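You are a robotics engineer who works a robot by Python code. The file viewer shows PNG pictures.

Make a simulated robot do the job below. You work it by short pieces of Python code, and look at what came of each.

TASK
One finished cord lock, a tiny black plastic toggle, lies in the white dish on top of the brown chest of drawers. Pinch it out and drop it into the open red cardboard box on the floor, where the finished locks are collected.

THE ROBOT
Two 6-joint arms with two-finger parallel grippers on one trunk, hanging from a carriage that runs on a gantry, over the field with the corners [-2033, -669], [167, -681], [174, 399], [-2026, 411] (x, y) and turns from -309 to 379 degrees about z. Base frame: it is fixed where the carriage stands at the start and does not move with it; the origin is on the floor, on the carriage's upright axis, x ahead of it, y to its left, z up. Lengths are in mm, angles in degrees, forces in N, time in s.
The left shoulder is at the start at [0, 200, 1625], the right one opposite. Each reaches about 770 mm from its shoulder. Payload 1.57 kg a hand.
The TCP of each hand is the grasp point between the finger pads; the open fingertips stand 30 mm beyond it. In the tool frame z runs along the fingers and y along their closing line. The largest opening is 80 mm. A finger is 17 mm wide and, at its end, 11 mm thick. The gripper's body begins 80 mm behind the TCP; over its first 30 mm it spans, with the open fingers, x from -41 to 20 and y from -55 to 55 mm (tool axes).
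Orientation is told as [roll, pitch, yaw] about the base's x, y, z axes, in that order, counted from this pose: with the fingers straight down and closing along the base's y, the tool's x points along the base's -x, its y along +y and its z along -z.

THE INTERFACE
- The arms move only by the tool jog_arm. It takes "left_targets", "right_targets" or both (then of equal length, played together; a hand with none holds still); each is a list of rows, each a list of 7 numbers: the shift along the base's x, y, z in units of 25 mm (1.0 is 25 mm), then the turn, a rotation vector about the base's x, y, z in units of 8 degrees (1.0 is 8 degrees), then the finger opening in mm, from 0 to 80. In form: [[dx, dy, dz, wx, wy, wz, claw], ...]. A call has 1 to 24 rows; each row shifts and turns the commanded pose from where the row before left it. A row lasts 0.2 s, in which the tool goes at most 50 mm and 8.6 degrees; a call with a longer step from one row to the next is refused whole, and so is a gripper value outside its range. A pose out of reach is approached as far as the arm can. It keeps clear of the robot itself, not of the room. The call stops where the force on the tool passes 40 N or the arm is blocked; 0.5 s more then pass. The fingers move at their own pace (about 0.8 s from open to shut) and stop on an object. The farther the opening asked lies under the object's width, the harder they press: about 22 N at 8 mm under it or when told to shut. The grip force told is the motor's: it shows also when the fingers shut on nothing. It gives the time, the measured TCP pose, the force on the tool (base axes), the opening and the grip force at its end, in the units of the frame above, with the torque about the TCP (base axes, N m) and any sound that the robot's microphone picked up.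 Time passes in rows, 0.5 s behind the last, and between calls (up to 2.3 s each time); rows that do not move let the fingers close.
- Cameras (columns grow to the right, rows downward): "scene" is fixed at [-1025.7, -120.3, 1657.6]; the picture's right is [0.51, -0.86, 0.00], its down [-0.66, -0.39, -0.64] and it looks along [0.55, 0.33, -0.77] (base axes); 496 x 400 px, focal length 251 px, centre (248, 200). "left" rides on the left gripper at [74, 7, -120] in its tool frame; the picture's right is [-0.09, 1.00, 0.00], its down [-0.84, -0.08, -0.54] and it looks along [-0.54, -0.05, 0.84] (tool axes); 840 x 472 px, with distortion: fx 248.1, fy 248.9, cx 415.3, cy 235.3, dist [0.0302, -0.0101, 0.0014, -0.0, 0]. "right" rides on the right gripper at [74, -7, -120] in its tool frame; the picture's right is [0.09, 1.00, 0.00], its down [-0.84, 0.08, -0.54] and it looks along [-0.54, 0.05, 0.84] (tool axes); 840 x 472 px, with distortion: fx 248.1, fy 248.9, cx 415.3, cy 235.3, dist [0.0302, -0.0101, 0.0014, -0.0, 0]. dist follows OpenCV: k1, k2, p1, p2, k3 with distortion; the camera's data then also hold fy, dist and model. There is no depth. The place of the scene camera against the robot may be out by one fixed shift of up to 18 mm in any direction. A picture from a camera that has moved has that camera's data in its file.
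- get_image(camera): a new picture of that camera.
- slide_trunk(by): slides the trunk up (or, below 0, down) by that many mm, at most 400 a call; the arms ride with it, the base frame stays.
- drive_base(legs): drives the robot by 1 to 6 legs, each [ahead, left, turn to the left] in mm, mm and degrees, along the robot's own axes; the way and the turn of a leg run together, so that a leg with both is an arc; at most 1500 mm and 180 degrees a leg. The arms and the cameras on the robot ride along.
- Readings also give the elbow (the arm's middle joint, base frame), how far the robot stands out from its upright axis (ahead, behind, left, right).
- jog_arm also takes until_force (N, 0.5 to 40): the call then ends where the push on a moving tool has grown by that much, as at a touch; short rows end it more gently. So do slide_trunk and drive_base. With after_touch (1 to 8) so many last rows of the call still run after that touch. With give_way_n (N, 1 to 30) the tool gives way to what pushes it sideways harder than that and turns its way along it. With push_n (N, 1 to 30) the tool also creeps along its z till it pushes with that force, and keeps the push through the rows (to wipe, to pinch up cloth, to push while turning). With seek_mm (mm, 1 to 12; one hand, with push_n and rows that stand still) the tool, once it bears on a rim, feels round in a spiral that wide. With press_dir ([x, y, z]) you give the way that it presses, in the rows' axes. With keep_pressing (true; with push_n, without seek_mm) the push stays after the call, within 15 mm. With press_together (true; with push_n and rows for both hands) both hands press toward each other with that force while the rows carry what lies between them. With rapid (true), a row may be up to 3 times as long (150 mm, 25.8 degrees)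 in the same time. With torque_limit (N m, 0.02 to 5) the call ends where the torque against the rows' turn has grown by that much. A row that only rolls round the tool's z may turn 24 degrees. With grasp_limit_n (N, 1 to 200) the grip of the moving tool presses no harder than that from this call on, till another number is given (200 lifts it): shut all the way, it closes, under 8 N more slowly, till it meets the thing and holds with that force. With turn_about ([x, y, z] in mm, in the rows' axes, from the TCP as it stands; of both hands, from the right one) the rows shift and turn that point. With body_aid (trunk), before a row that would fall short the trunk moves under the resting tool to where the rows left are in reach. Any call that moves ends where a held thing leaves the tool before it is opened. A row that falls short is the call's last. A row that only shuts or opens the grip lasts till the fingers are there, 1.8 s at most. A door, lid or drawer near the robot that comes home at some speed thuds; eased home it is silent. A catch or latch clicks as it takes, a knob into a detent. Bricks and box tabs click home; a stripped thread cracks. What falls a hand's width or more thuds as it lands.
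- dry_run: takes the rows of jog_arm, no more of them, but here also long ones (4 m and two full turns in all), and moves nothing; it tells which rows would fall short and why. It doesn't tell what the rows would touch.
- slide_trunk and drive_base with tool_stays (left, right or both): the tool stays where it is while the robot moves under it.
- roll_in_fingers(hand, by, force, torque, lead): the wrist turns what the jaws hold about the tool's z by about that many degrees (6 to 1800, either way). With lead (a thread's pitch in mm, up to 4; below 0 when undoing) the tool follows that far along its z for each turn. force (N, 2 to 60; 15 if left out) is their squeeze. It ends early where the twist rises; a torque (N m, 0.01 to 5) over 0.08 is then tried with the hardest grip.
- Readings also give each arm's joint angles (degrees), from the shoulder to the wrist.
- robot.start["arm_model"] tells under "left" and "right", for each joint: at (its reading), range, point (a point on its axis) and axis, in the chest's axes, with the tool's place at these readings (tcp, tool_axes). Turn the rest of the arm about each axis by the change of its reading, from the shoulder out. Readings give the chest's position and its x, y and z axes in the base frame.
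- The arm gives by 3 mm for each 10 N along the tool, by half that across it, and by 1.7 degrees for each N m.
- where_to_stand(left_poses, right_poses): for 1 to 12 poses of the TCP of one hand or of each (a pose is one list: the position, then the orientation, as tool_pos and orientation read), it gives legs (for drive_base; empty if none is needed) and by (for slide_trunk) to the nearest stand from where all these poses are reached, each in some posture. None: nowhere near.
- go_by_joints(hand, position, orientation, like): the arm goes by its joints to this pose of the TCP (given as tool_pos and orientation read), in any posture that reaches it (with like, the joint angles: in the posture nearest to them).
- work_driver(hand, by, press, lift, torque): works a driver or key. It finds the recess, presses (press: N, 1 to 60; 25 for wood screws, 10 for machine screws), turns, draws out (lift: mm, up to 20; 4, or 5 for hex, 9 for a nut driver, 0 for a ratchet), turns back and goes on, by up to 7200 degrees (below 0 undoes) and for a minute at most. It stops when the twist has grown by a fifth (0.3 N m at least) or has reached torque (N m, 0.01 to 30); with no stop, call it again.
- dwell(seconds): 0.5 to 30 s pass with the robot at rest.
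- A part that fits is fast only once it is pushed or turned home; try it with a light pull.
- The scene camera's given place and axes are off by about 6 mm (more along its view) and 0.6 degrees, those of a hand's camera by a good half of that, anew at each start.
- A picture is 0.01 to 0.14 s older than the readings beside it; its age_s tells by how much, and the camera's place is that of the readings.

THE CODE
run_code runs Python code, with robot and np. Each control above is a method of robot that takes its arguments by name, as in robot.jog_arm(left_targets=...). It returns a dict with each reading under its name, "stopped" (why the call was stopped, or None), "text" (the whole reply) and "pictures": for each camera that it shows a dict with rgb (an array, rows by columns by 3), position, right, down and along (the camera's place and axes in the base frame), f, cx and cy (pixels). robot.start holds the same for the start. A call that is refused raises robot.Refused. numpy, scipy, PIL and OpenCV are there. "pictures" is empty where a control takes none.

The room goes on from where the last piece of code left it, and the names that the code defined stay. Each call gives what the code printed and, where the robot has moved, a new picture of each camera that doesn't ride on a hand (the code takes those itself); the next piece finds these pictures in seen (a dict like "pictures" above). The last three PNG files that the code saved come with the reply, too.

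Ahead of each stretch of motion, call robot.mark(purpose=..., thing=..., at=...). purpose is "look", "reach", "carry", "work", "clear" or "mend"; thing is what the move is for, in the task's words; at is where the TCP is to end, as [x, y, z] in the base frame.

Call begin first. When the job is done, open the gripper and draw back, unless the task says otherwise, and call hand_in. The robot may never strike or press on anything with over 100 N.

Request:
begin()

```text
The code runs in /workdir/runs/start0.
clock: 0.0
left_tool_pos: [259.3, 377.2, 966.4]
left_orientation: [0.0, 0.0, 0.0]
left_force: [0.7, -0.1, -0.8]
left_wrist_torque: [-0.03, -0.01, 0.0]
left_opening: 79.8
left_grip_force: 0.0
left_joint angles: [34.5, 21.9, 0.0, 32.2, 0.0, -54.1, -34.5]
left_elbow: [120.0, 283.1, 1357.1]
right_tool_pos: [274.2, 16.4, 987.1]
right_orientation: [0.0, 0.0, 0.0]
right_force: [-0.5, -0.1, 0.2]
right_wrist_torque: [-0.01, 0.01, 0.03]
right_opening: 79.9
right_grip_force: 0.0
right_joint angles: [-38.0, 28.8, 0.0, 26.3, 0.0, -55.0, 38.0]
right_elbow: [134.9, -93.3, 1373.8]
trunk travel left (down, up): [-624.0, 12.0]
robot x, y, heading: [-0.9, 0.9, 0.3]
stands out: [325.0, 94.0, 433.0, 288.0]
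chest position: [-0.2, 0.1, 1625.8]
chest axes: [[1.0, 0.0, 0.0], [0.0, 1.0, 0.0], [0.0, 0.0, 1.0]]
at 0 s; pictures: scene
```

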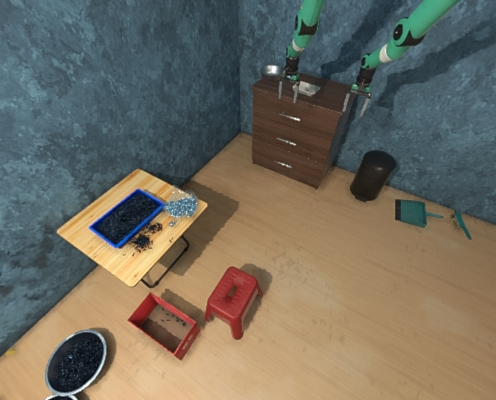

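```python
from PIL import Image
import cv2, json
print({k:(v if k not in('pictures',) else None) for k,v in robot.start.items()})
def info(p): 
    return {k:(np.round(v,3).tolist() if not isinstance(v,str) else v) for k,v in p.items() if k!='rgb'}
def grab(cam):
    r=robot.get_image(camera=cam)
    return r['pictures'][cam]
S0=grab('scene');L0=grab('left');R0=grab('right')
for p in (S0,L0,R0): print(info(p))
Image.fromarray(S0['rgb']).resize((1488,1200),Image.LANCZOS).save('s.png')
Image.fromarray(L0['rgb']).resize((1680,944),Image.LANCZOS).save('l.png')
Image.fromarray(R0['rgb']).resize((1680,944),Image.LANCZOS).save('r.png')
```

```text
{'stopped': None, 'text': 'clock: 0.0\nleft_tool_pos: [259.3, 377.2, 966.4]\nleft_orientation: [0.0, 0.0, 0.0]\nleft_force: [0.7, -0.1, -0.8]\nleft_wrist_torque: [-0.03, -0.01, 0.0]\nleft_opening: 79.8\nleft_grip_force: 0.0\nleft_joint angles: [34.5, 21.9, 0.0, 32.2, 0.0, -54.1, -34.5]\nleft_elbow: [120.0, 283.1, 1357.1]\nright_tool_pos: [274.2, 16.4, 987.1]\nright_orientation: [0.0, 0.0, 0.0]\nright_force: [-0.5, -0.1, 0.2]\nright_wrist_torque: [-0.01, 0.01, 0.03]\nright_opening: 79.9\nright_grip_force: 0.0\nright_joint angles: [-38.0, 28.8, 0.0, 26.3, 0.0, -55.0, 38.0]\nright_elbow: [134.9, -93.3, 1373.8]\ntrunk travel left (down, up): [-624.0, 12.0]\nrobot x, y, heading: [-0.9, 0.9, 0.3]\nstands out: [325.0, 94.0, 433.0, 288.0]\nchest position: [-0.2, 0.1, 1625.8]\nchest axes: [[1.0, 0.0, 0.0], [0.0, 1.0, 0.0], [0.0, 0.0, 1.0]]', 'clock': 0.0, 'left_tool_pos': [259.3, 377.2, 966.4], 'left_orientation': [0.0, 0.0, 0.0], 'left_force': [0.7, -0.1, -0.8], 'left_wrist_torque': [-0.03, -0.01, 0.0], 'left_opening': 79.8, 'left_grip_force': 0.0, 'left_joint angles': [34.5, 21.9, 0.0, 32.2, 0.0, -54.1, -34.5], 'left_elbow': [120.0, 283.1,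 1357.1], 'right_tool_pos': [274.2, 16.4, 987.1], 'right_orientation': [0.0, 0.0, 0.0], 'right_force': [-0.5, -0.1, 0.2], 'right_wrist_torque': [-0.01, 0.01, 0.03], 'right_opening': 79.9, 'right_grip_force': 0.0, 'right_joint angles': [-38.0, 28.8, 0.0, 26.3, 0.0, -55.0, 38.0], 'right_elbow': [134.9, -93.3, 1373.8], 'trunk travel left (down, up)': [-624.0, 12.0], 'robot x, y, heading': [-0.9, 0.9, 0.3], 'stands out': [325.0, 94.0, 433.0, 288.0], 'chest position': [-0.2, 0.1, 1625.8], 'chest axes': [[1.0, 0.0, 0.0], [0.0, 1.0, 0.0], [0.0, 0.0, 1.0]], 'pictures': None, 'arm_model': {'left': {'at': [34.46, 21.88, 0.0, 32.22, 0.01, -54.09, -34.45], 'range': [[-107.0, 107.0], [-66.0, 124.0], [0.0, 0.0], [2.0, 147.0], [-164.0, 164.0], [-55.0, 115.0], [-172.0, 172.0]], 'point': [[0.0, 199.6, 95.2], [0.0, 199.6, 0.0], [27.9, 218.7, -84.3], [118.7, 281.0, -268.6], [152.8, 304.4, -339.8], [259.5, 377.6, -433.5], [259.5, 377.7, -503.5]], 'axis': [[0.0, 0.0, 1.0], [0.5658, -0.8246, 0.0], [0.0, 0.0, 0.0], [0.5658, -0.8246, 0.0], [-0.6679, -0.4583, 0.5864], [0.5658, -0.8245, 0.0001], [-0.0002, 0.0, 1.0]], 'slides': [False, False, False, False, False, False, False], 'tcp': [259.6, 377.7, -658.5], 'tool_axes': [[-1.0, -0.0001, -0.0002], [-0.0001, 1.0, 0.0], [0.0002, 0.0, -1.0]]}, 'right': {'at': [-37.98, 28.75, 0.0, 26.26, 0.0, -55.0, 37.98], 'range': [[-107.0, 107.0], [-66.0, 124.0], [0.0, 0.0], [2.0, 147.0], [-164.0, 164.0], [-55.0, 115.0], [-172.0, 172.0]], 'point': [[0.0, -199.6, 95.2], [0.0, -199.6, 0.0], [34.5, -172.7, -79.6], [137.9, -91.9, -249.5], [171.4, -65.7, -320.0], [274.7, 14.9, -411.6], [274.7, 14.9, -481.6]], 'axis': [[0.0, 0.0, -1.0], [0.6154, -0.7882, 0.0], [0.0, 0.0, 0.0], [0.6154, -0.7882, 0.0], [0.6457, 0.5042, -0.5734], [0.6154, -0.7882, 0.0], [0.0001, 0.0001, -1.0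]], 'slides': [False, False, False, False, False, False, False], 'tcp': [274.7, 14.9, -636.6], 'tool_axes': [[-1.0, 0.0, -0.0001], [0.0, 1.0, 0.0001], [0.0001, 0.0001, -1.0]]}}}
{'position': [-1025.7, -120.3, 1657.6], 'right': [0.51, -0.86, 0.0], 'down': [-0.661, -0.391, -0.641], 'along': [0.551, 0.327, -0.768], 'f': 250.7, 'cx': 248.0, 'cy': 200.0, 'age_s': 0.109}
{'position': [185.4, 384.3, 1087.0], 'right': [0.091, 0.996, 0.002], 'down': [0.837, -0.078, 0.542], 'along': [0.54, -0.048, -0.84], 'f': 248.1, 'cx': 415.3, 'cy': 235.3, 'fy': 248.9, 'dist': [0.03, -0.01, 0.001, -0.0, 0.0], 'model': 'radial', 'age_s': 0.118}
{'position': [202.1, 8.8, 1107.8], 'right': [-0.091, 0.996, -0.001], 'down': [0.836, 0.077, 0.542], 'along': [0.54, 0.049, -0.84], 'f': 248.1, 'cx': 415.3, 'cy': 235.3, 'fy': 248.9, 'dist': [0.03, -0.01, 0.001, -0.0, 0.0], 'model': 'radial', 'age_s': 0.107}
at 0 s; pictures: s.png, l.png, r.png
```

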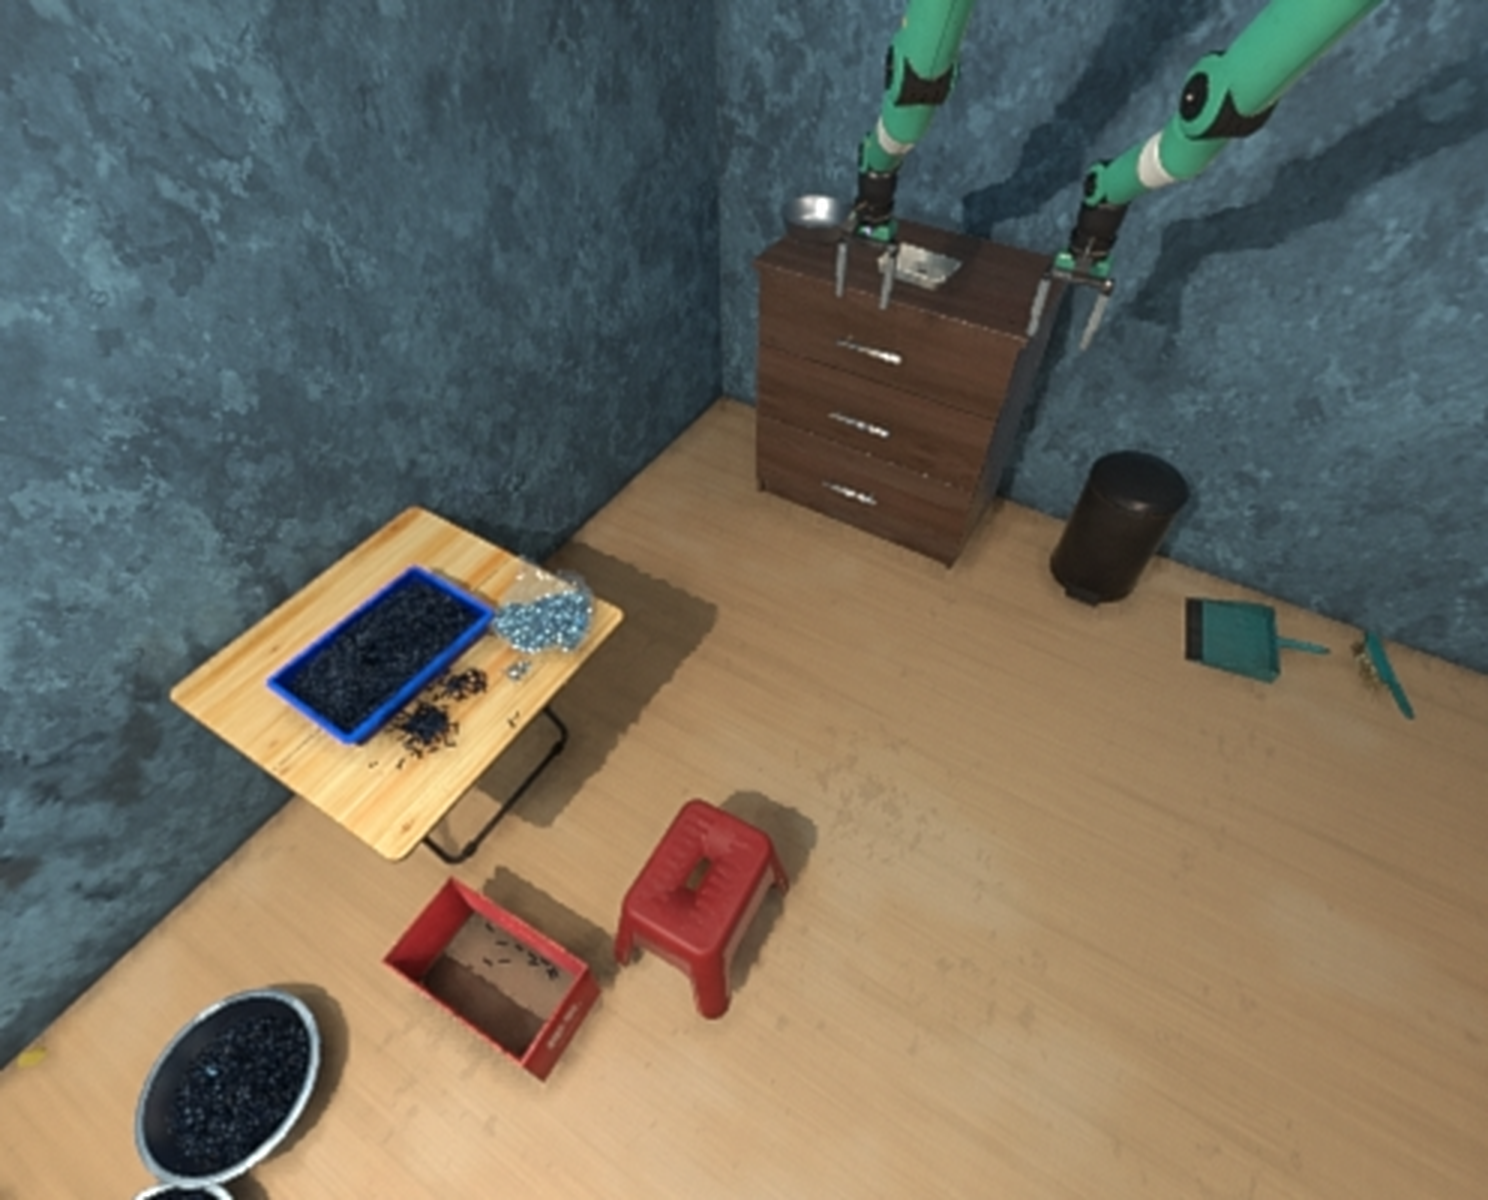

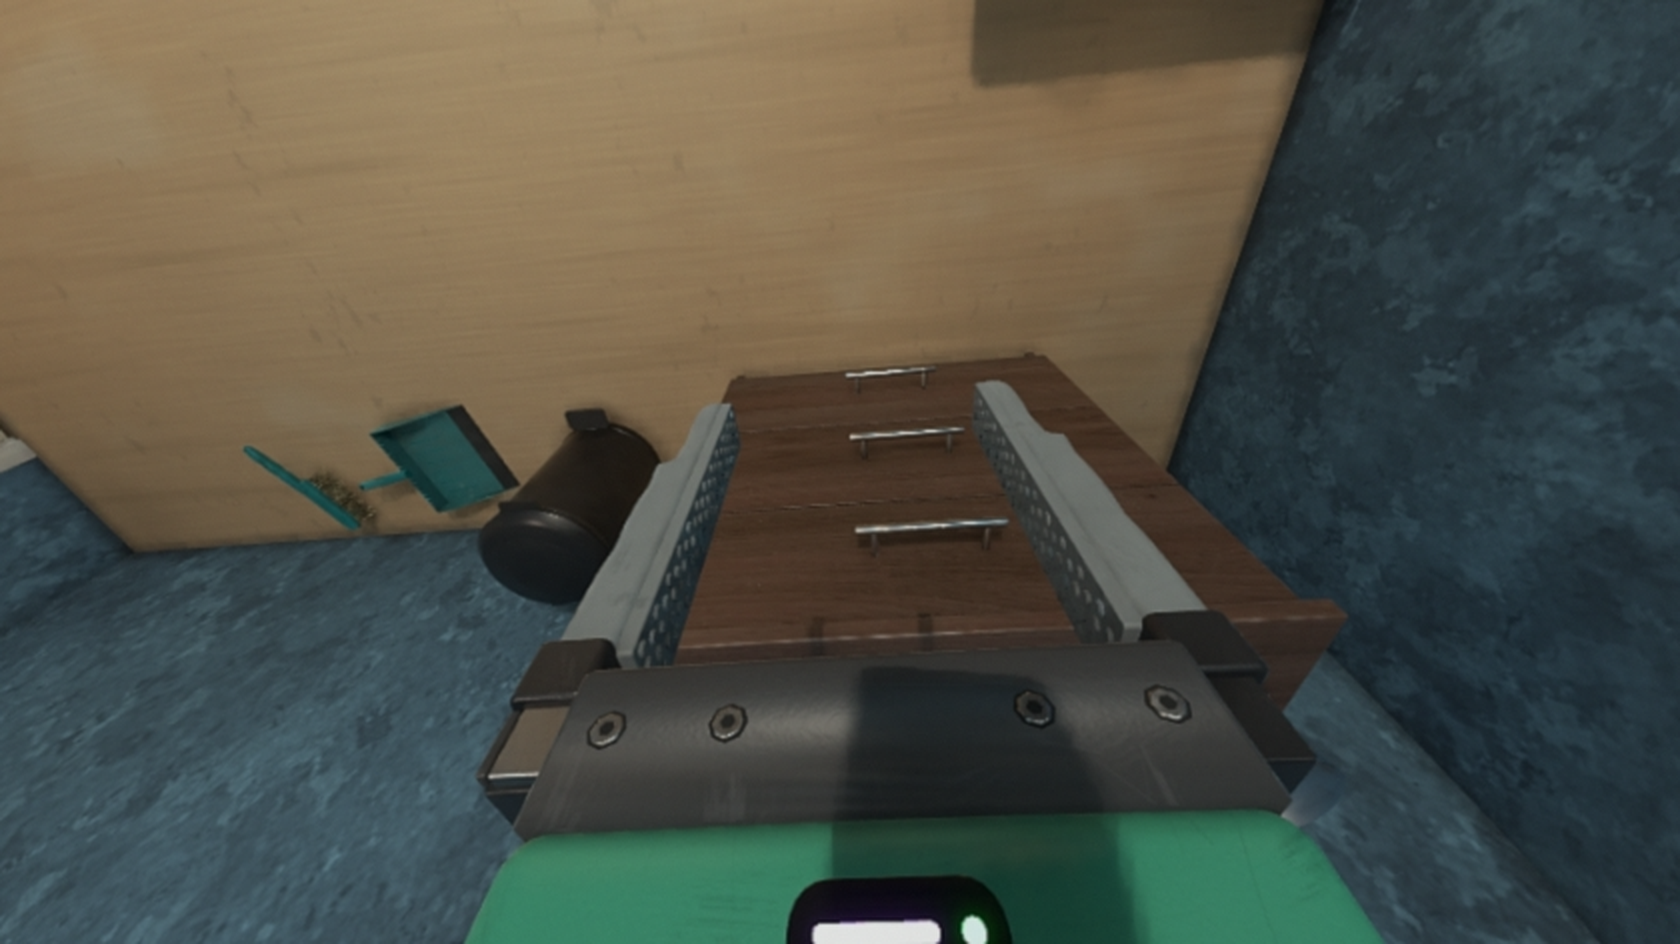

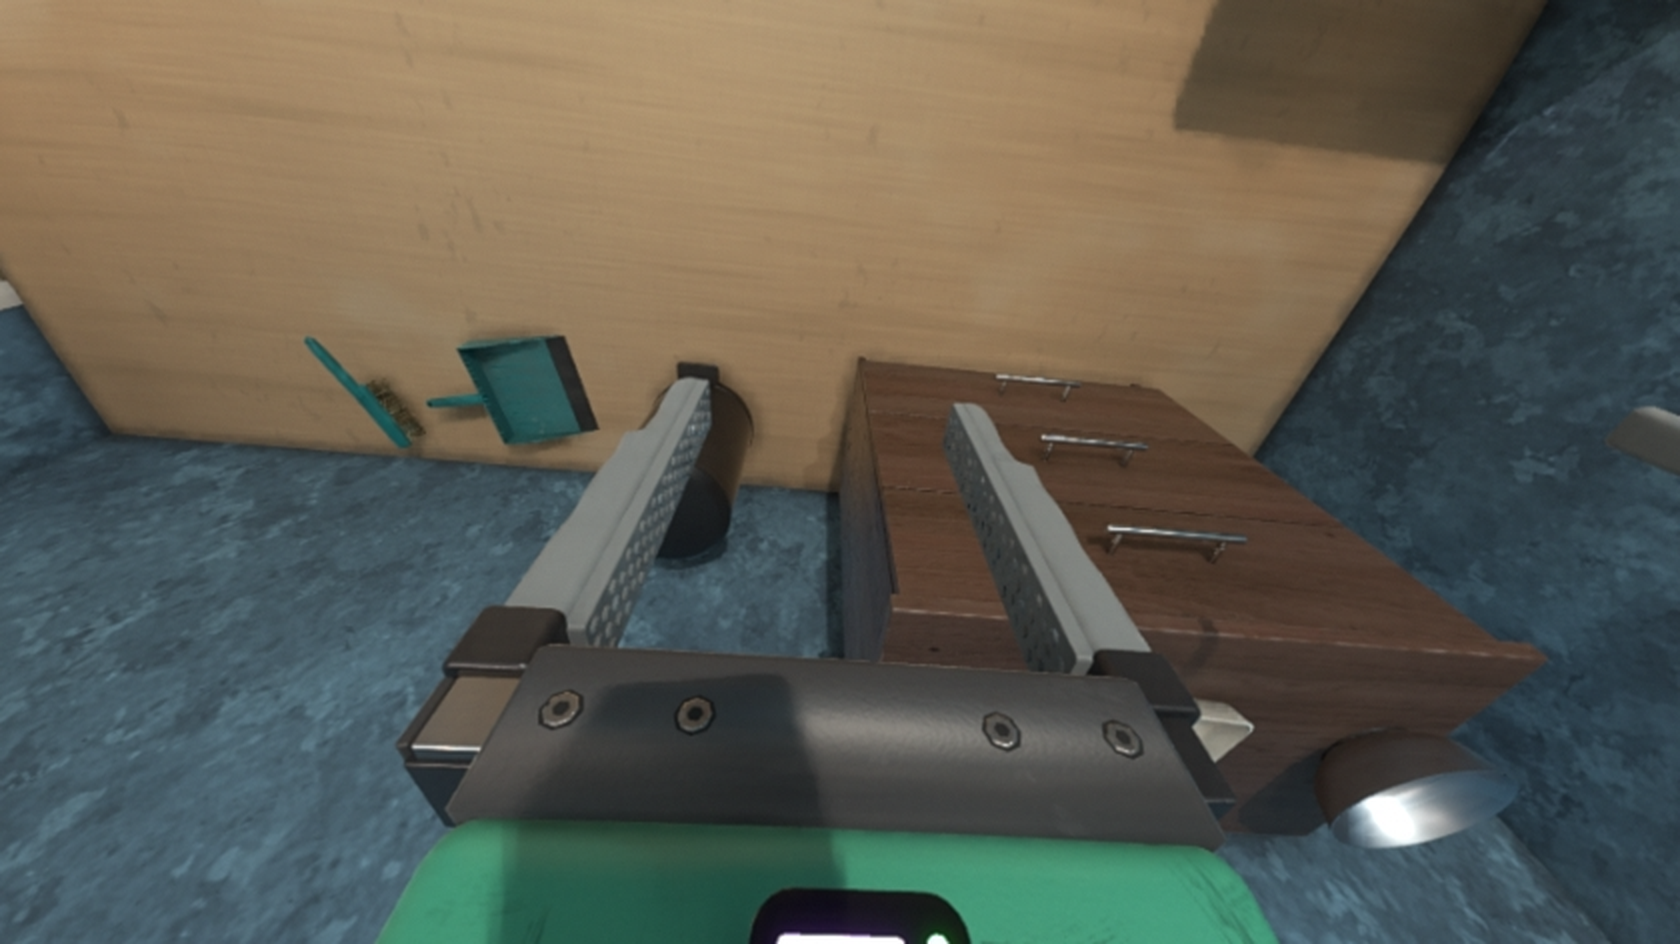

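```python
def ray(p,u,v):
    if 'dist' in p:
        K=np.array([[p['f'],0,p['cx']],[0,p['fy'],p['cy']],[0,0,1]])
        x,y=cv2.undistortPoints(np.array([[[u,v]]],float),K,np.array(p['dist'],float))[0,0]
    else:
        x=(u-p['cx'])/p['f'];y=(v-p['cy'])/p['f']
    d=np.array(p['right'])*x+np.array(p['down'])*y+np.array(p['along'])
    return np.array(p['position'],float),d/np.linalg.norm(d)
def onz(p,u,v,z):
    o,d=ray(p,u,v);return o+d*(z-o[2])/d[2]
def tri(*obs):
    A=np.zeros((3,3));b=np.zeros(3);rs=[]
    for p,u,v in obs:
        o,d=ray(p,u,v);M=np.eye(3)-np.outer(d,d);A+=M;b+=M@o;rs.append((o,M))
    X=np.linalg.solve(A,b)
    return X.round(1),[round(float(np.linalg.norm(M@(X-o))),1) for o,M in rs]
def proj(p,X):
    X=np.atleast_2d(np.array(X,float))-np.array(p['position'])
    c=np.stack([X@np.array(p['right']),X@np.array(p['down']),X@np.array(p['along'])],1)
    if 'dist' in p:
        K=np.array([[p['f'],0,p['cx']],[0,p['fy'],p['cy']],[0,0,1]])
        return cv2.projectPoints(c,np.zeros(3),np.zeros(3),K,np.array(p['dist'],float))[0][:,0]
    return c[:,:2]/c[:,2:]*p['f']+[p['cx'],p['cy']]
def crop(p,x0,y0,x1,y1,s,name,gamma=1):
    a=p['rgb'][y0:y1,x0:x1]
    a=(255*(a/255.)**gamma).astype(np.uint8)
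    Image.fromarray(a).resize(((x1-x0)*s,(y1-y0)*s),Image.BICUBIC).save(name)
print('top front left',tri((S0,757/3,262/3),(L0,1346/2,618/2),(R0,1546/2,658/2)))
print('top front right',tri((S0,1025/3,340/3),(R0,892/2,611/2)))
print('foot right',tri((S0,950/3,566/3),(R0,862/2,358/2),(L0,738/2,377/2)))
print('foot left',tri((S0,760/3,491/3),(R0,1136/2,384/2),(L0,1030/2,353/2)))
crop(S0,250,50,370,130,12,'a.png')
crop(S0,115,255,275,375,9,'b.png')
crop(R0,540,300,800,440,6,'c.png')
```

```text
top front left (array([581.9, 801.3, 767.3]), [12.2, 14.4, 3.3])
top front right (array([626.4, 117.5, 726.3]), [1.6, 1.6])
foot right (array([613.3, 124.3, -24.7]), [2.8, 6.4, 4.1])
foot left (array([625.5, 803.4, -40.1]), [6.4, 6.2, 9.5])
at 0 s; pictures: a.png, b.png, c.png
```

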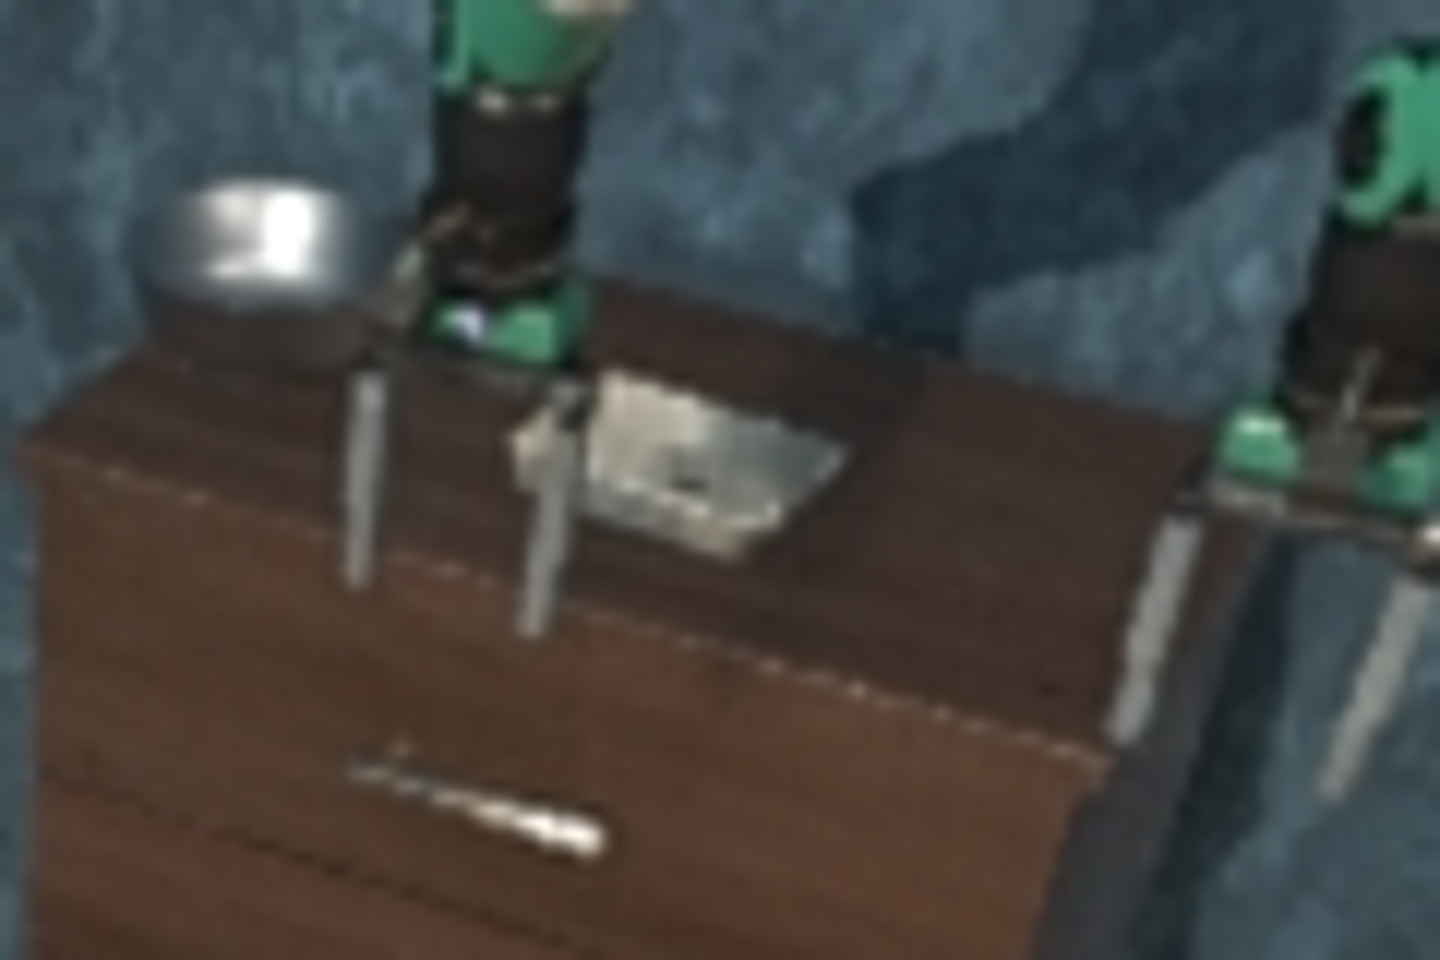

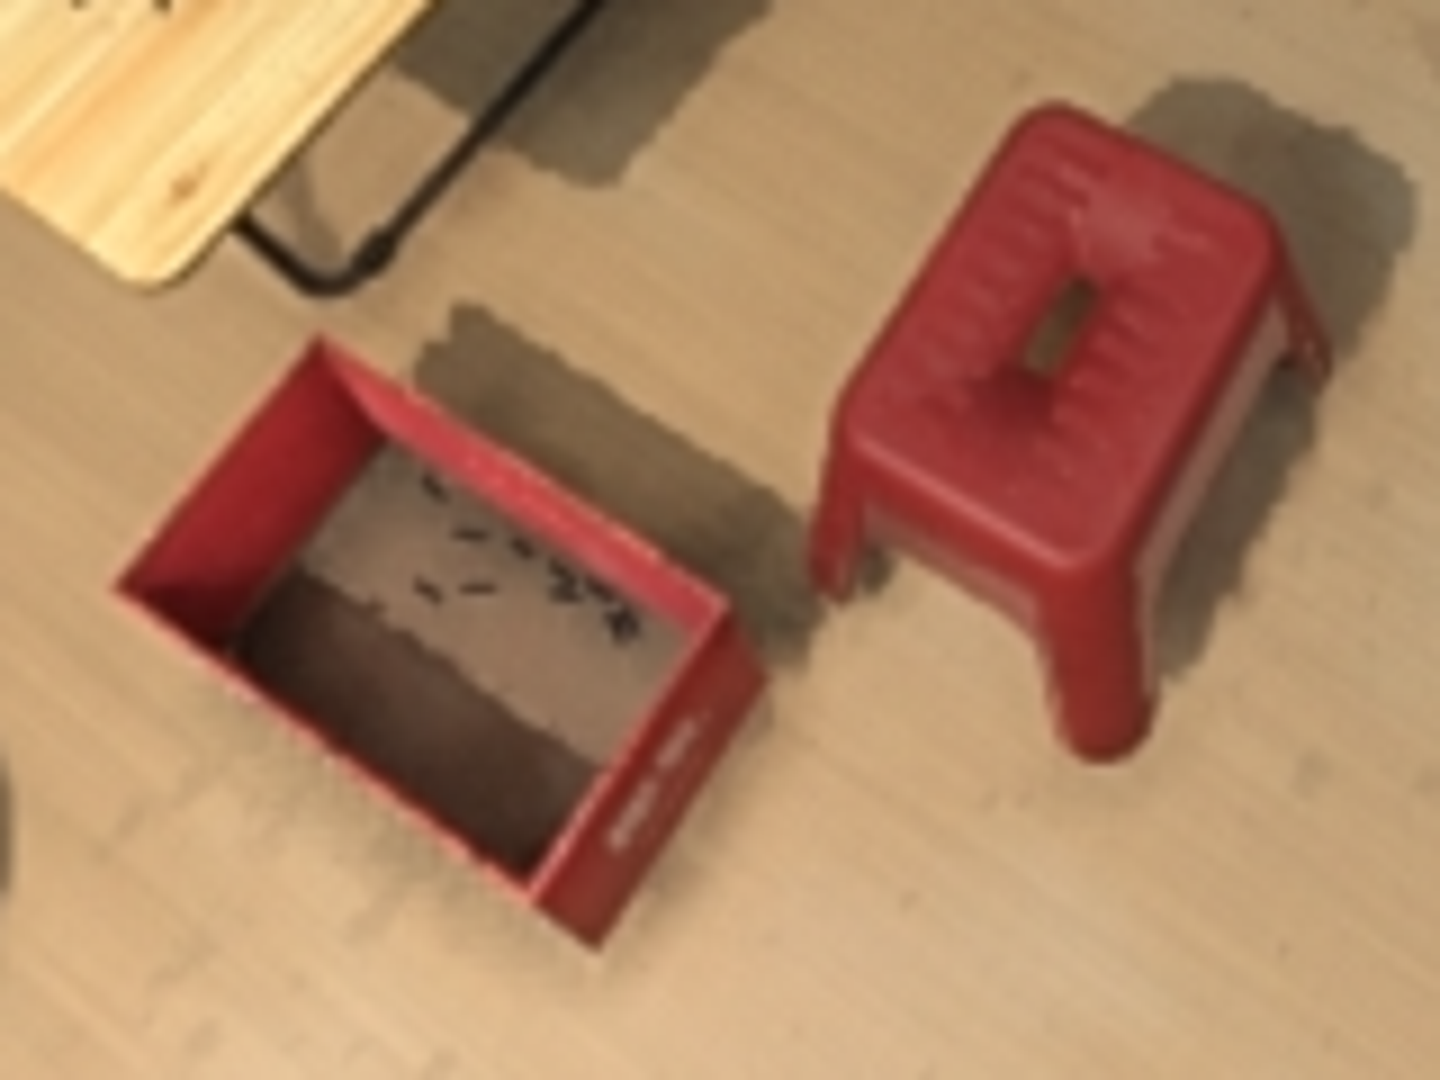

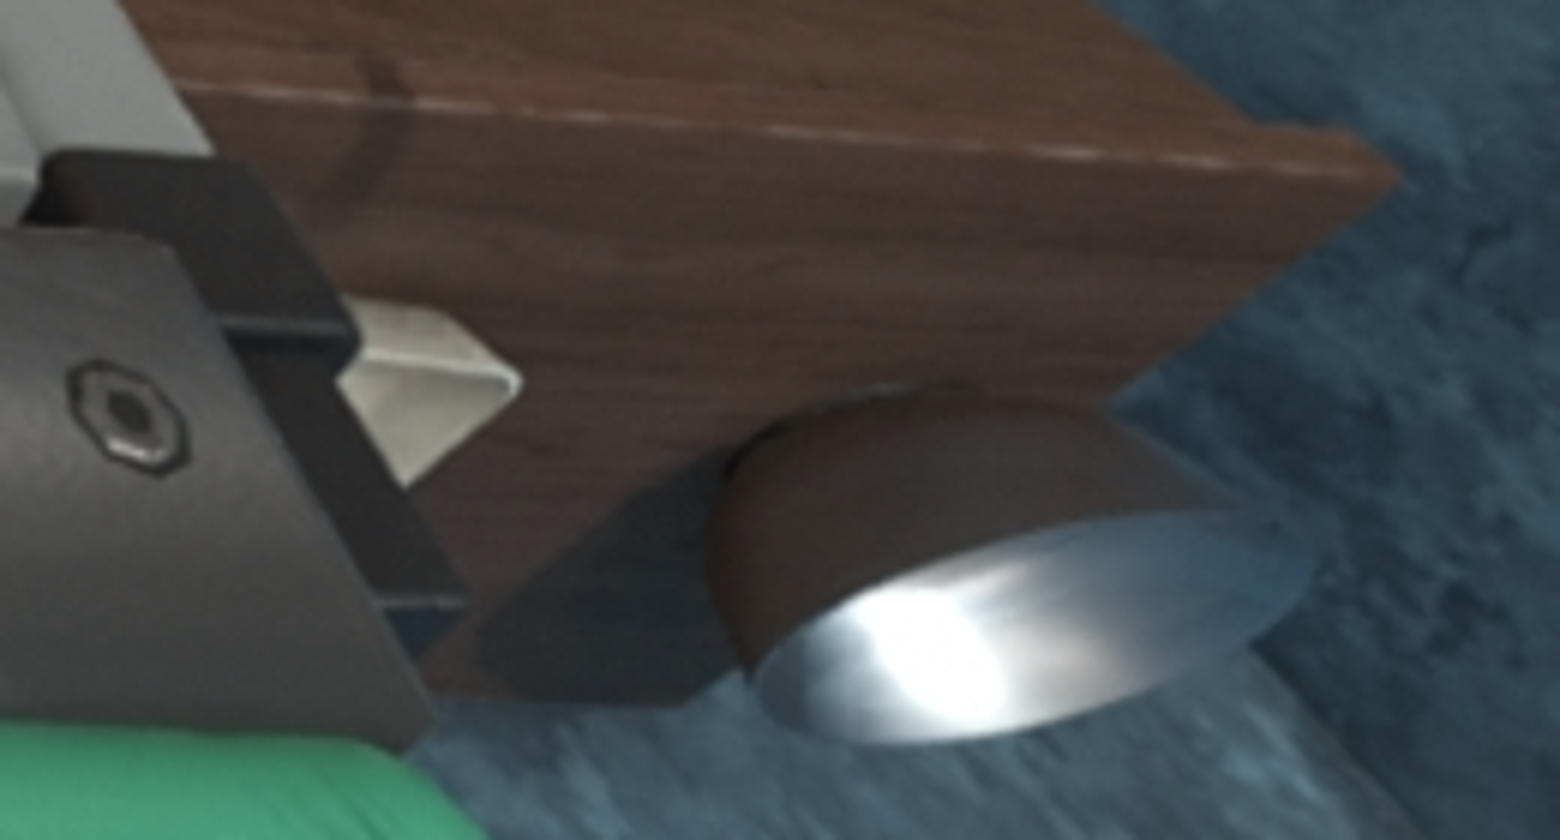

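```python
def sa(x,y): return (250+x/12-.5,50+y/12-.5)
def sb(x,y): return (115+x/9-.5,255+y/9-.5)
print('rim FL',tri((S0,*sa(508,440)),(R0,540+523/6-.5,300+383/6-.5)))
print('top FL',tri((S0,*sa(18,450)),(R0,540+1403/6-.5,300+178/6-.5)))
for z in (740,760,780,800):
    print(z,[onz(S0,*sa(*q),z).round() for q in [(508,440),(610,368),(850,445),(775,525),(690,483),(1105,765),(18,450),(1210,425)]])
for z in (0,150,180,200):
    print(z,[onz(S0,*sb(*q),z).round() for q in [(112,590),(320,338),(727,603),(530,900),(597,950),(768,675),(388,437),(228,645)]])
print('stool',[onz(S0,*sb(*q),280).round() for q in [(1040,95),(1285,215),(1110,590),(835,420)]])
print('stool feet',[onz(S0,*sb(*q),0).round() for q in [(830,600),(1100,760),(1325,385)]])
for z in (450,550): print('table',[onz(S0,q[0]/3,q[1]/3,z).round() for q in [(170,693),(415,506),(627,612),(397,862)]])
for T in ([259.3,377.2-45,936.4],[259.3,377.2+45,936.4],[274.2,16.4-45,957],[274.2,16.4+45,957]):
    q=proj(S0,T)[0]; print((q-[250,50]+.5)*12)
```

```text
rim FL (array([704.8, 531.2, 782.2]), [2.4, 2.4])
top FL (array([587.8, 809.5, 757.9]), [4.1, 4.1])
740 [array([783., 560., 740.]), array([909., 544., 740.]), array([888., 370., 740.]), array([766., 374., 740.]), array([789., 439., 740.]), array([604., 116., 740.]), array([612., 823., 740.]), array([1032.,  180.,  740.])]
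760 [array([743., 546., 760.]), array([866., 529., 760.]), array([846., 359., 760.]), array([727., 363., 760.]), array([750., 427., 760.]), array([568., 111., 760.]), array([576., 803., 760.]), array([987., 174., 760.])]
780 [array([704., 531., 780.]), array([824., 515., 780.]), array([805., 349., 780.]), array([688., 352., 780.]), array([710., 414., 780.]), array([533., 106., 780.]), array([540., 782., 780.]), array([942., 167., 780.])]
800 [array([665., 516., 800.]), array([782., 500., 800.]), array([763., 338., 800.]), array([649., 341., 800.]), array([670., 402., 800.]), array([497., 101., 800.]), array([505., 762., 800.]), array([897., 160., 800.])]
0 [array([-1043.,   735.,     0.]), array([-845.,  737.,   -0.]), array([-836.,  368.,    0.]), array([-1037.,   366.,     0.]), array([-1036.,   312.,     0.]), array([-857.,  317.,    0.]), array([-872.,  645.,    0.]), array([-1028.,   641.,     0.])]
150 [array([-1042.,   658.,   150.]), array([-861.,  660.,  150.]), array([-853.,  324.,  150.]), array([-1036.,   322.,   150.]), array([-1035.,   273.,   150.]), array([-872.,  277.,  150.]), array([-886.,  575.,  150.]), array([-1028.,   572.,   150.])]
180 [array([-1041.,   642.,   180.]), array([-865.,  644.,  180.]), array([-856.,  315.,  180.]), array([-1036.,   314.,   180.]), array([-1035.,   265.,   180.]), array([-875.,  269.,  180.]), array([-889.,  562.,  180.]), array([-1027.,   558.,   180.])]
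200 [array([-1041.,   632.,   200.]), array([-867.,  634.,  200.]), array([-858.,  309.,  200.]), array([-1035.,   308.,   200.]), array([-1035.,   260.,   200.]), array([-877.,  264.,  200.]), array([-890.,  552.,  200.]), array([-1027.,   549.,   200.])]
stool [array([-520.,  302.,  280.]), array([-509.,  125.,  280.]), array([-751.,  103.,  280.]), array([-755.,  294.,  280.])]
stool feet [array([-798.,  309.,    0.]), array([-787.,   99.,    0.]), array([-499.,   88.,    0.])]
table [array([-911., 1212.,  450.]), array([-305., 1200.,  450.]), array([-310.,  585.,  450.]), array([-921.,  595.,  450.])]
table [array([-921., 1102.,  550.]), array([-364., 1090.,  550.]), array([-369.,  526.,  550.]), array([-930.,  536.,  550.])]
[549.22763155 602.47997703]
[375.78923233 553.42500699]
[1349.50147044  761.74857827]
[1141.59564335  704.44579607]
at 0 s; pictures: none, as the robot has not moved
```

```python
for o in ([0,0,0],[0,-10,0],[0,-20,0]):
    print(o, robot.where_to_stand(left_poses=[[755,428,785]+o,[755,428,880]+o]))
print(robot.where_to_stand(right_poses=[[755,428,785,0,0,0],[755,428,880,0,0,0]]))
for z in (230,250,280):
    print(z,robot.where_to_stand(left_poses=[[-950,470,z,0,0,0]]))
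A=np.mean([grab('scene')['rgb'].astype(float) for i in range(10)],0)
Sm=dict(S0);Sm['rgb']=A.astype(np.uint8)
crop(Sm,288,74,328,102,32,'a.png')
print(A[86:94,303:312].mean(2).round())
print('table feet',onz(S0,*sb(325,295),0).round(),onz(S0,565/3,738/3,0).round(),'wall',onz(S0,722/3,397/3,0).round(),onz(S0,0,1070/3,0).round(),onz(S0,1488/3,672/3,0).round())
```

```text
[0, 0, 0] {'stopped': None, 'text': 'legs: None\nby: None', 'legs': None, 'by': None, 'pictures': {}}
[0, -10, 0] {'stopped': None, 'text': 'legs: None\nby: None', 'legs': None, 'by': None, 'pictures': {}}
[0, -20, 0] {'stopped': None, 'text': 'legs: None\nby: None', 'legs': None, 'by': None, 'pictures': {}}
{'stopped': None, 'text': 'legs: None\nby: None', 'legs': None, 'by': None, 'pictures': {}}
230 {'stopped': None, 'text': 'legs: None\nby: None', 'legs': None, 'by': None, 'pictures': {}}
250 {'stopped': None, 'text': 'legs: None\nby: None', 'legs': None, 'by': None, 'pictures': {}}
280 {'stopped': None, 'text': 'legs: None\nby: None', 'legs': None, 'by': None, 'pictures': {}}
[[159. 162. 164. 172. 178. 163. 135. 120. 108.]
 [155. 146. 132. 126. 136. 134. 126. 117. 106.]
 [149. 139. 125. 110. 114. 115. 119. 110. 104.]
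 [141. 132. 124. 102. 110. 112. 120. 112. 112.]
 [160. 140. 125.  86.  72.  84. 115. 113. 117.]
 [119. 142. 161. 148. 133. 121. 117. 112. 116.]
 [106. 118. 119. 124. 156. 172. 132. 120. 124.]
 [107. 111. 100. 106. 128. 136. 130. 141. 151.]]
table feet [-820.  757.    0.] [-448.  740.    0.] wall [ 965. 1154.    0.] [-1545.  1204.     0.] [  958. -1244.     0.]
at 0 s; pictures: scene, a.png
```

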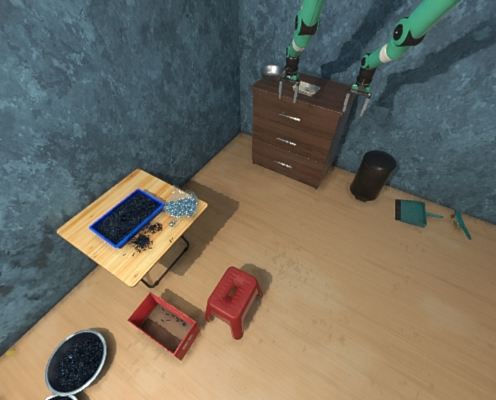

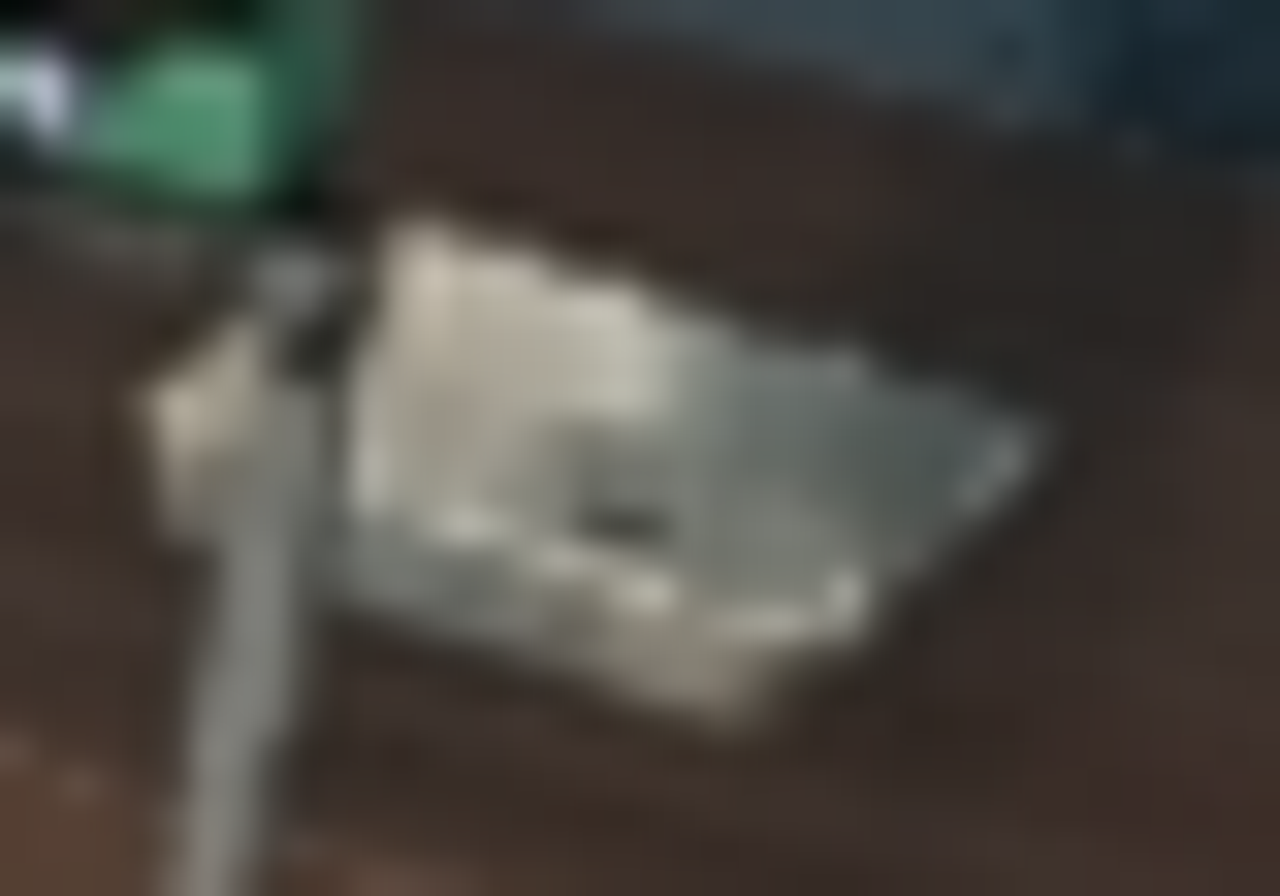

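```python
from scipy.spatial.transform import Rotation as Rot
from scipy.optimize import least_squares
AM=robot.start['arm_model']
R00=np.diag([-1.,1,-1])
def ori2R(o): return Rot.from_euler('xyz',o,degrees=True).as_matrix()@R00
def R2ori(R): return Rot.from_matrix(R@R00.T).as_euler('xyz',degrees=True)
def fk(h,q):
    m=AM[h];p=np.array(m['tcp'],float);R=np.array(m['tool_axes'],float).T
    for i in range(6,-1,-1):
        a=np.array(m['axis'][i],float)
        if np.linalg.norm(a)<.5: continue
        Q=Rot.from_rotvec(a/np.linalg.norm(a)*np.radians(q[i]-m['at'][i])).as_matrix();c=np.array(m['point'][i])
        p=c+Q@(p-c);R=Q@R
    return p,R
def ik(h,P,R,base,zc,q0=None):
    m=AM[h];B=Rot.from_euler('z',base[2],degrees=True).as_matrix()
    Pl=B.T@(np.array(P,float)-[base[0],base[1],zc]);Rl=B.T@R
    idx=[0,1,3,4,5,6];rg=np.array(m['range'])[idx]
    def full(x):
        q=np.zeros(7);q[idx]=x;return q
    def f(x):
        p,r=fk(h,full(x));return np.r_[p-Pl,300*Rot.from_matrix(r@Rl.T).as_rotvec()]
    x0=np.clip(np.array(m['at'] if q0 is None else q0)[idx],rg[:,0]+.1,rg[:,1]-.1)
    s=least_squares(f,x0,bounds=(rg[:,0],rg[:,1]))
    return full(s.x).round(1),round(float(np.linalg.norm(s.fun)),1)
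for P in ([400,400,900,0,0,0],[600,428,850,0,0,0],[700,428,850,0,0,0],[755,428,785,0,-20,0],[755,428,785,0,-30,0],[755,428,785,0,-45,0],[755,428,785,0,0,-60],[-950,470,300,0,0,0],[-950,470,350,0,0,0],[-950,470,450,0,0,0],[-950,470,900,0,0,0],[-950,470,260,0,0,90],[100,200,260,0,0,0]):
    print(P,robot.where_to_stand(left_poses=[P])['text'].replace('\n',' '),'|',robot.where_to_stand(right_poses=[P])['text'].replace('\n',' '))
for hd in (-60,-75,-90):
  for pitch in (0,-5,-10,-15):
    for zc in (1300,1350,1400):
        base=(165,428-200*np.cos(np.radians(hd)),hd)
        print(hd,pitch,zc,ik('left',[755,428,785],ori2R([0,pitch,0]),base,zc))
```

```text
[400, 400, 900, 0, 0, 0] legs: [[171.8, 76.2, 0.0], [0.0, 0.0, -30.0]] by: -100.0 | legs: None by: None
[600, 428, 850, 0, 0, 0] legs: None by: None | legs: None by: None
[700, 428, 850, 0, 0, 0] legs: None by: None | legs: None by: None
[755, 428, 785, 0, -20, 0] legs: None by: None | legs: [[171.8, 76.2, 0.0], [0.0, 0.0, 90.0]] by: -600.0
[755, 428, 785, 0, -30, 0] legs: [[171.8, 76.2, 0.0], [0.0, 0.0, -60.0]] by: -500.0 | legs: [[173.5, 376.2, 0.0], [0.0, 0.0, 30.0]] by: -600.0
[755, 428, 785, 0, -45, 0] legs: [[173.5, 376.2, 0.0], [0.0, 0.0, -15.0]] by: -500.0 | legs: [[173.5, 376.2, 0.0], [0.0, 0.0, 30.0]] by: -500.0
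[755, 428, 785, 0, 0, -60] legs: None by: None | legs: None by: None
[-950, 470, 300, 0, 0, 0] legs: [[-900.0, 225.0, 0.0]] by: -600.0 | legs: [[-677.0, 400.4, 0.0], [0.0, 0.0, -90.0]] by: -600.0
[-950, 470, 350, 0, 0, 0] legs: [[-900.0, 225.0, 0.0]] by: -600.0 | legs: [[-752.0, 400.8, 0.0], [0.0, 0.0, -90.0]] by: -600.0
[-950, 470, 450, 0, 0, 0] legs: [[-825.0, 225.0, 0.0]] by: -600.0 | legs: [[-675.0, 375.0, 0.0], [0.0, 0.0, -90.0]] by: -600.0
[-950, 470, 900, 0, 0, 0] legs: [[-825.0, 225.0, 0.0]] by: -100.0 | legs: [[-752.0, 400.8, 0.0], [0.0, 0.0, -60.0]] by: -100.0
[-950, 470, 260, 0, 0, 90] legs: None by: None | legs: None by: None
[100, 200, 260, 0, 0, 0] legs: None by: None | legs: None by: None
-60 0 1300 (array([ 60. ,  53.2,   0. ,   2. ,   0. , -55. ,  -0. ]), 33.1)
-60 0 1350 (array([ 60.,  50.,   0.,   2.,   0., -52.,  -0.]), 0.8)
-60 0 1400 (array([ 60. ,  40. ,   0. ,  14.4,   0. , -52.1,  -0. ]), 25.5)
-60 -5 1300 (array([ 60.,  54.,   0.,   2.,   0., -55.,  -0.]), 40.1)
-60 -5 1350 (array([ 60. ,  48.9,   0. ,   2. ,   0. , -47.1,  -0. ]), 13.6)
-60 -5 1400 (array([ 60. ,  38.8,   0. ,  14.4,   0. , -47.1,  -0. ]), 13.8)
-60 -10 1300 (array([ 60. ,  52.9,   0. ,   2. ,   0. , -49.9,  -0. ]), 53.4)
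-60 -10 1350 (array([ 60. ,  35.1,   0. ,  28.9,   0. , -55. ,  -0. ]), 25.5)
-60 -10 1400 (array([ 60. ,  37.5,   0. ,  14.4,   0. , -41.6,  -0. ]), 3.2)
-60 -15 1300 (array([ 60. ,  31.1,   0. ,  39.7,   0. , -55. ,  -0. ]), 66.2)
-60 -15 1350 (array([ 60. ,  24.4,   0. ,  46.7,   0. , -55. ,  -0. ]), 25.0)
-60 -15 1400 (array([ 60. ,  27.9,   0. ,  32.3,   0. , -45.2,  -0. ]), 0.0)
-75 0 1300 (array([ 75. ,  52.1,   0. ,   2. ,   0. , -55. ,  -0. ]), 45.8)
-75 0 1350 (array([ 75. ,  48.9,   0. ,   2. ,   0. , -52.3,  -0. ]), 14.1)
-75 0 1400 (array([ 75. ,  38.9,   0. ,  14.4,   0. , -52.2,  -0. ]), 12.8)
-75 -5 1300 (array([ 75. ,  52.9,   0. ,   2. ,   0. , -55. ,  -0. ]), 54.0)
-75 -5 1350 (array([ 75. ,  42. ,   0. ,  15.4,   0. , -55. ,  -0. ]), 29.6)
-75 -5 1400 (array([ 75. ,  37.7,   0. ,  14.4,   0. , -47. ,  -0. ]), 1.2)
-75 -10 1300 (array([ 75. ,  51.9,   0. ,   2. ,   0. , -50.3,  -0. ]), 67.3)
-75 -10 1350 (array([ 75. ,  31.7,   0. ,  32.5,   0. , -55. ,  -0. ]), 38.1)
-75 -10 1400 (array([ 75. ,  26.2,   0. ,  36.8,   0. , -53. ,  -0. ]), 0.0)
-75 -15 1300 (array([ 75. ,  15.8,   0. ,  61.4,  -0. , -55. ,  -0. ]), 75.2)
-75 -15 1350 (array([ 75. ,  18.8,   0. ,  53.6,   0. , -55. ,  -0. ]), 33.9)
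-75 -15 1400 (array([ 75. ,  20.5,   0. ,  45.6,   0. , -51.1,  -0. ]), 0.0)
-90 0 1300 (array([ 90. ,  51.7,   0. ,   2. ,   0. , -55. ,   0. ]), 50.2)
-90 0 1350 (array([ 90. ,  48.6,   0. ,   2. ,   0. , -52.3,   0. ]), 18.5)
-90 0 1400 (array([ 90. ,  38.5,   0. ,  14.4,   0. , -52.1,   0. ]), 8.5)
-90 -5 1300 (array([ 90. ,  52.5,   0. ,   2. ,   0. , -55. ,   0. ]), 58.7)
-90 -5 1350 (array([ 90. ,  41.6,   0. ,  15.4,   0. , -55. ,   0. ]), 34.1)
-90 -5 1400 (array([ 90. ,  31.5,   0. ,  27.4,   0. , -53.9,   0. ]), 0.0)
-90 -10 1300 (array([ 90. ,  51.6,   0. ,   2. ,   0. , -50.4,   0. ]), 72.0)
-90 -10 1350 (array([ 90. ,  30.1,   0. ,  34.4,  -0. , -55. ,   0. ]), 42.1)
-90 -10 1400 (array([ 90. ,  23.7,   0. ,  41.3,   0. , -55. ,   0. ]), 0.1)
-90 -15 1300 (array([ 90. ,  12.7,   0. ,  65.5,  -0. , -55. ,   0. ]), 77.2)
-90 -15 1350 (array([ 90. ,  16.7,   0. ,  56.2,  -0. , -55. ,   0. ]), 36.5)
-90 -15 1400 (array([ 90. ,  18.5,   0. ,  48.9,  -0. , -52.4,   0. ]), 0.0)
at 0 s; pictures: scene
```

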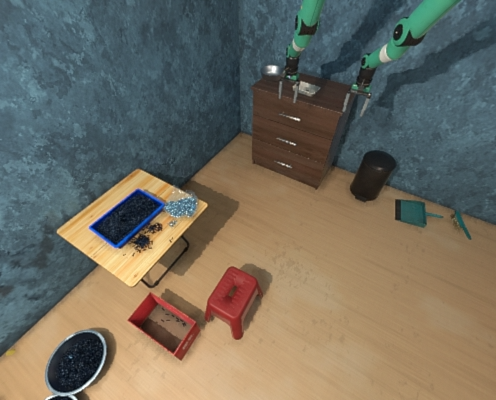

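```python
def arc(cur,goal):
    th=np.radians(goal[2]-cur[2]);h=np.radians(cur[2])
    d=np.array([[np.cos(h),np.sin(h)],[-np.sin(h),np.cos(h)]])@(np.array(goal[:2],float)-cur[:2])
    if abs(th)<1e-6: return [float(d[0]),float(d[1]),0.]
    V=np.array([[np.sin(th),-(1-np.cos(th))],[1-np.cos(th),np.sin(th)]])/th
    a=np.linalg.solve(V,d);return [float(a[0]),float(a[1]),float(np.degrees(th))]
base=(168,390,-78)
for o in ([0,-12,-60],[3,-12,-60],[4,-15,-60],[0,-20,-60]):
    for z in (975,990,1005,1020): print(o,z,ik('left',[750,432,z],ori2R(o),base,1625.6))
leg=arc([0,0,0],base);print(leg)
robot.mark(purpose='reach',thing='cord lock in the white dish',at=[591,215,966])
r=robot.drive_base(legs=[leg]);print(r['text'])
L1=grab('left');Image.fromarray(L1['rgb']).resize((1680,944),Image.LANCZOS).save('l.png')
```

```text
[0, -12, -60] 975 (array([ 84.2,  33.6,   0. ,  14.4,  15.7, -42.6, -77.1]), 20.8)
[0, -12, -60] 990 (array([ 84.3,  34.8,   0. ,  14.4,  15.4, -44.6, -76.8]), 10.3)
[0, -12, -60] 1005 (array([ 84.4,  36.1,   0. ,  14.4,  15.2, -46.6, -76.5]), 0.2)
[0, -12, -60] 1020 (array([ 84.5,  31.6,   0. ,  27.2,  13.6, -55. , -73.9]), 6.9)
[3, -12, -60] 975 (array([ 83.5,  32.8,   0. ,  14.4,  14.8, -39.4, -75.9]), 14.9)
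[3, -12, -60] 990 (array([ 83.6,  34.1,   0. ,  14.4,  14.6, -41.3, -75.6]), 4.2)
[3, -12, -60] 1005 (array([ 83.7,  27.2,   0. ,  32.7,  12.2, -52.8, -72.1]), 0.0)
[3, -12, -60] 1020 (array([ 83.7,  27.2,   0. ,  34.9,  11.9, -55. , -71.6]), 9.3)
[4, -15, -60] 975 (array([ 84.9,  32.1,   0. ,  14.4,  19.6, -37.6, -81. ]), 12.4)
[4, -15, -60] 990 (array([ 85.1,  33.3,   0. ,  14.4,  19.3, -39.5, -80.6]), 1.5)
[4, -15, -60] 1005 (array([ 85.1,  24.7,   0. ,  36.5,  15.4, -52.5, -75.1]), 0.0)
[4, -15, -60] 1020 (array([ 85.1,  24.1,   0. ,  39.8,  15. , -55. , -74.2]), 8.5)
[0, -20, -60] 975 (array([ 88.5,  32.2,   0. ,  14.4,  27.8, -41.7, -90.4]), 20.5)
[0, -20, -60] 990 (array([ 88.7,  33.4,   0. ,  14.4,  27.4, -43.6, -89.9]), 9.8)
[0, -20, -60] 1005 (array([ 88.9,  32.2,   0. ,  20. ,  25.6, -48.3, -87.5]), 0.0)
[0, -20, -60] 1020 (array([ 88.9,  28.4,   0. ,  30.9,  23.4, -55. , -83.8]), 6.1)
[-124.24918363763379, 442.1754266405163, -78.0]
clock: 3.8
left_tool_pos: [590.3, 224.0, 965.5]
left_orientation: [0.0, 0.0, -77.0]
left_force: [-0.1, 0.0, 0.0]
left_wrist_torque: [0.01, 0.0, -0.01]
left_opening: 79.8
left_grip_force: 0.2
left_joint angles: [34.5, 21.9, 0.0, 32.2, 0.0, -54.1, -34.4]
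left_elbow: [465.4, 339.0, 1356.7]
right_tool_pos: [239.9, 127.9, 988.1]
right_orientation: [0.1, 0.0, -77.1]
right_force: [0.1, 0.2, 0.3]
right_wrist_torque: [0.02, -0.03, -0.03]
right_opening: 79.9
right_grip_force: 0.0
right_joint angles: [-38.0, 28.8, 0.0, 26.3, 0.0, -55.0, 38.0]
right_elbow: [107.1, 237.0, 1376.3]
trunk travel left (down, up): [-624.0, 12.0]
robot x, y, heading: [163.6, 391.8, -76.8]
stands out: [325.0, 94.0, 433.0, 288.0]
chest position: [165.0, 392.0, 1625.3]
chest axes: [[0.2244, -0.9745, 0.0001], [0.9745, 0.2244, -0.0001], [0.0, 0.0001, 1.0]]
cut short: leg 1
at 4 s; pictures: scene, l.png
```

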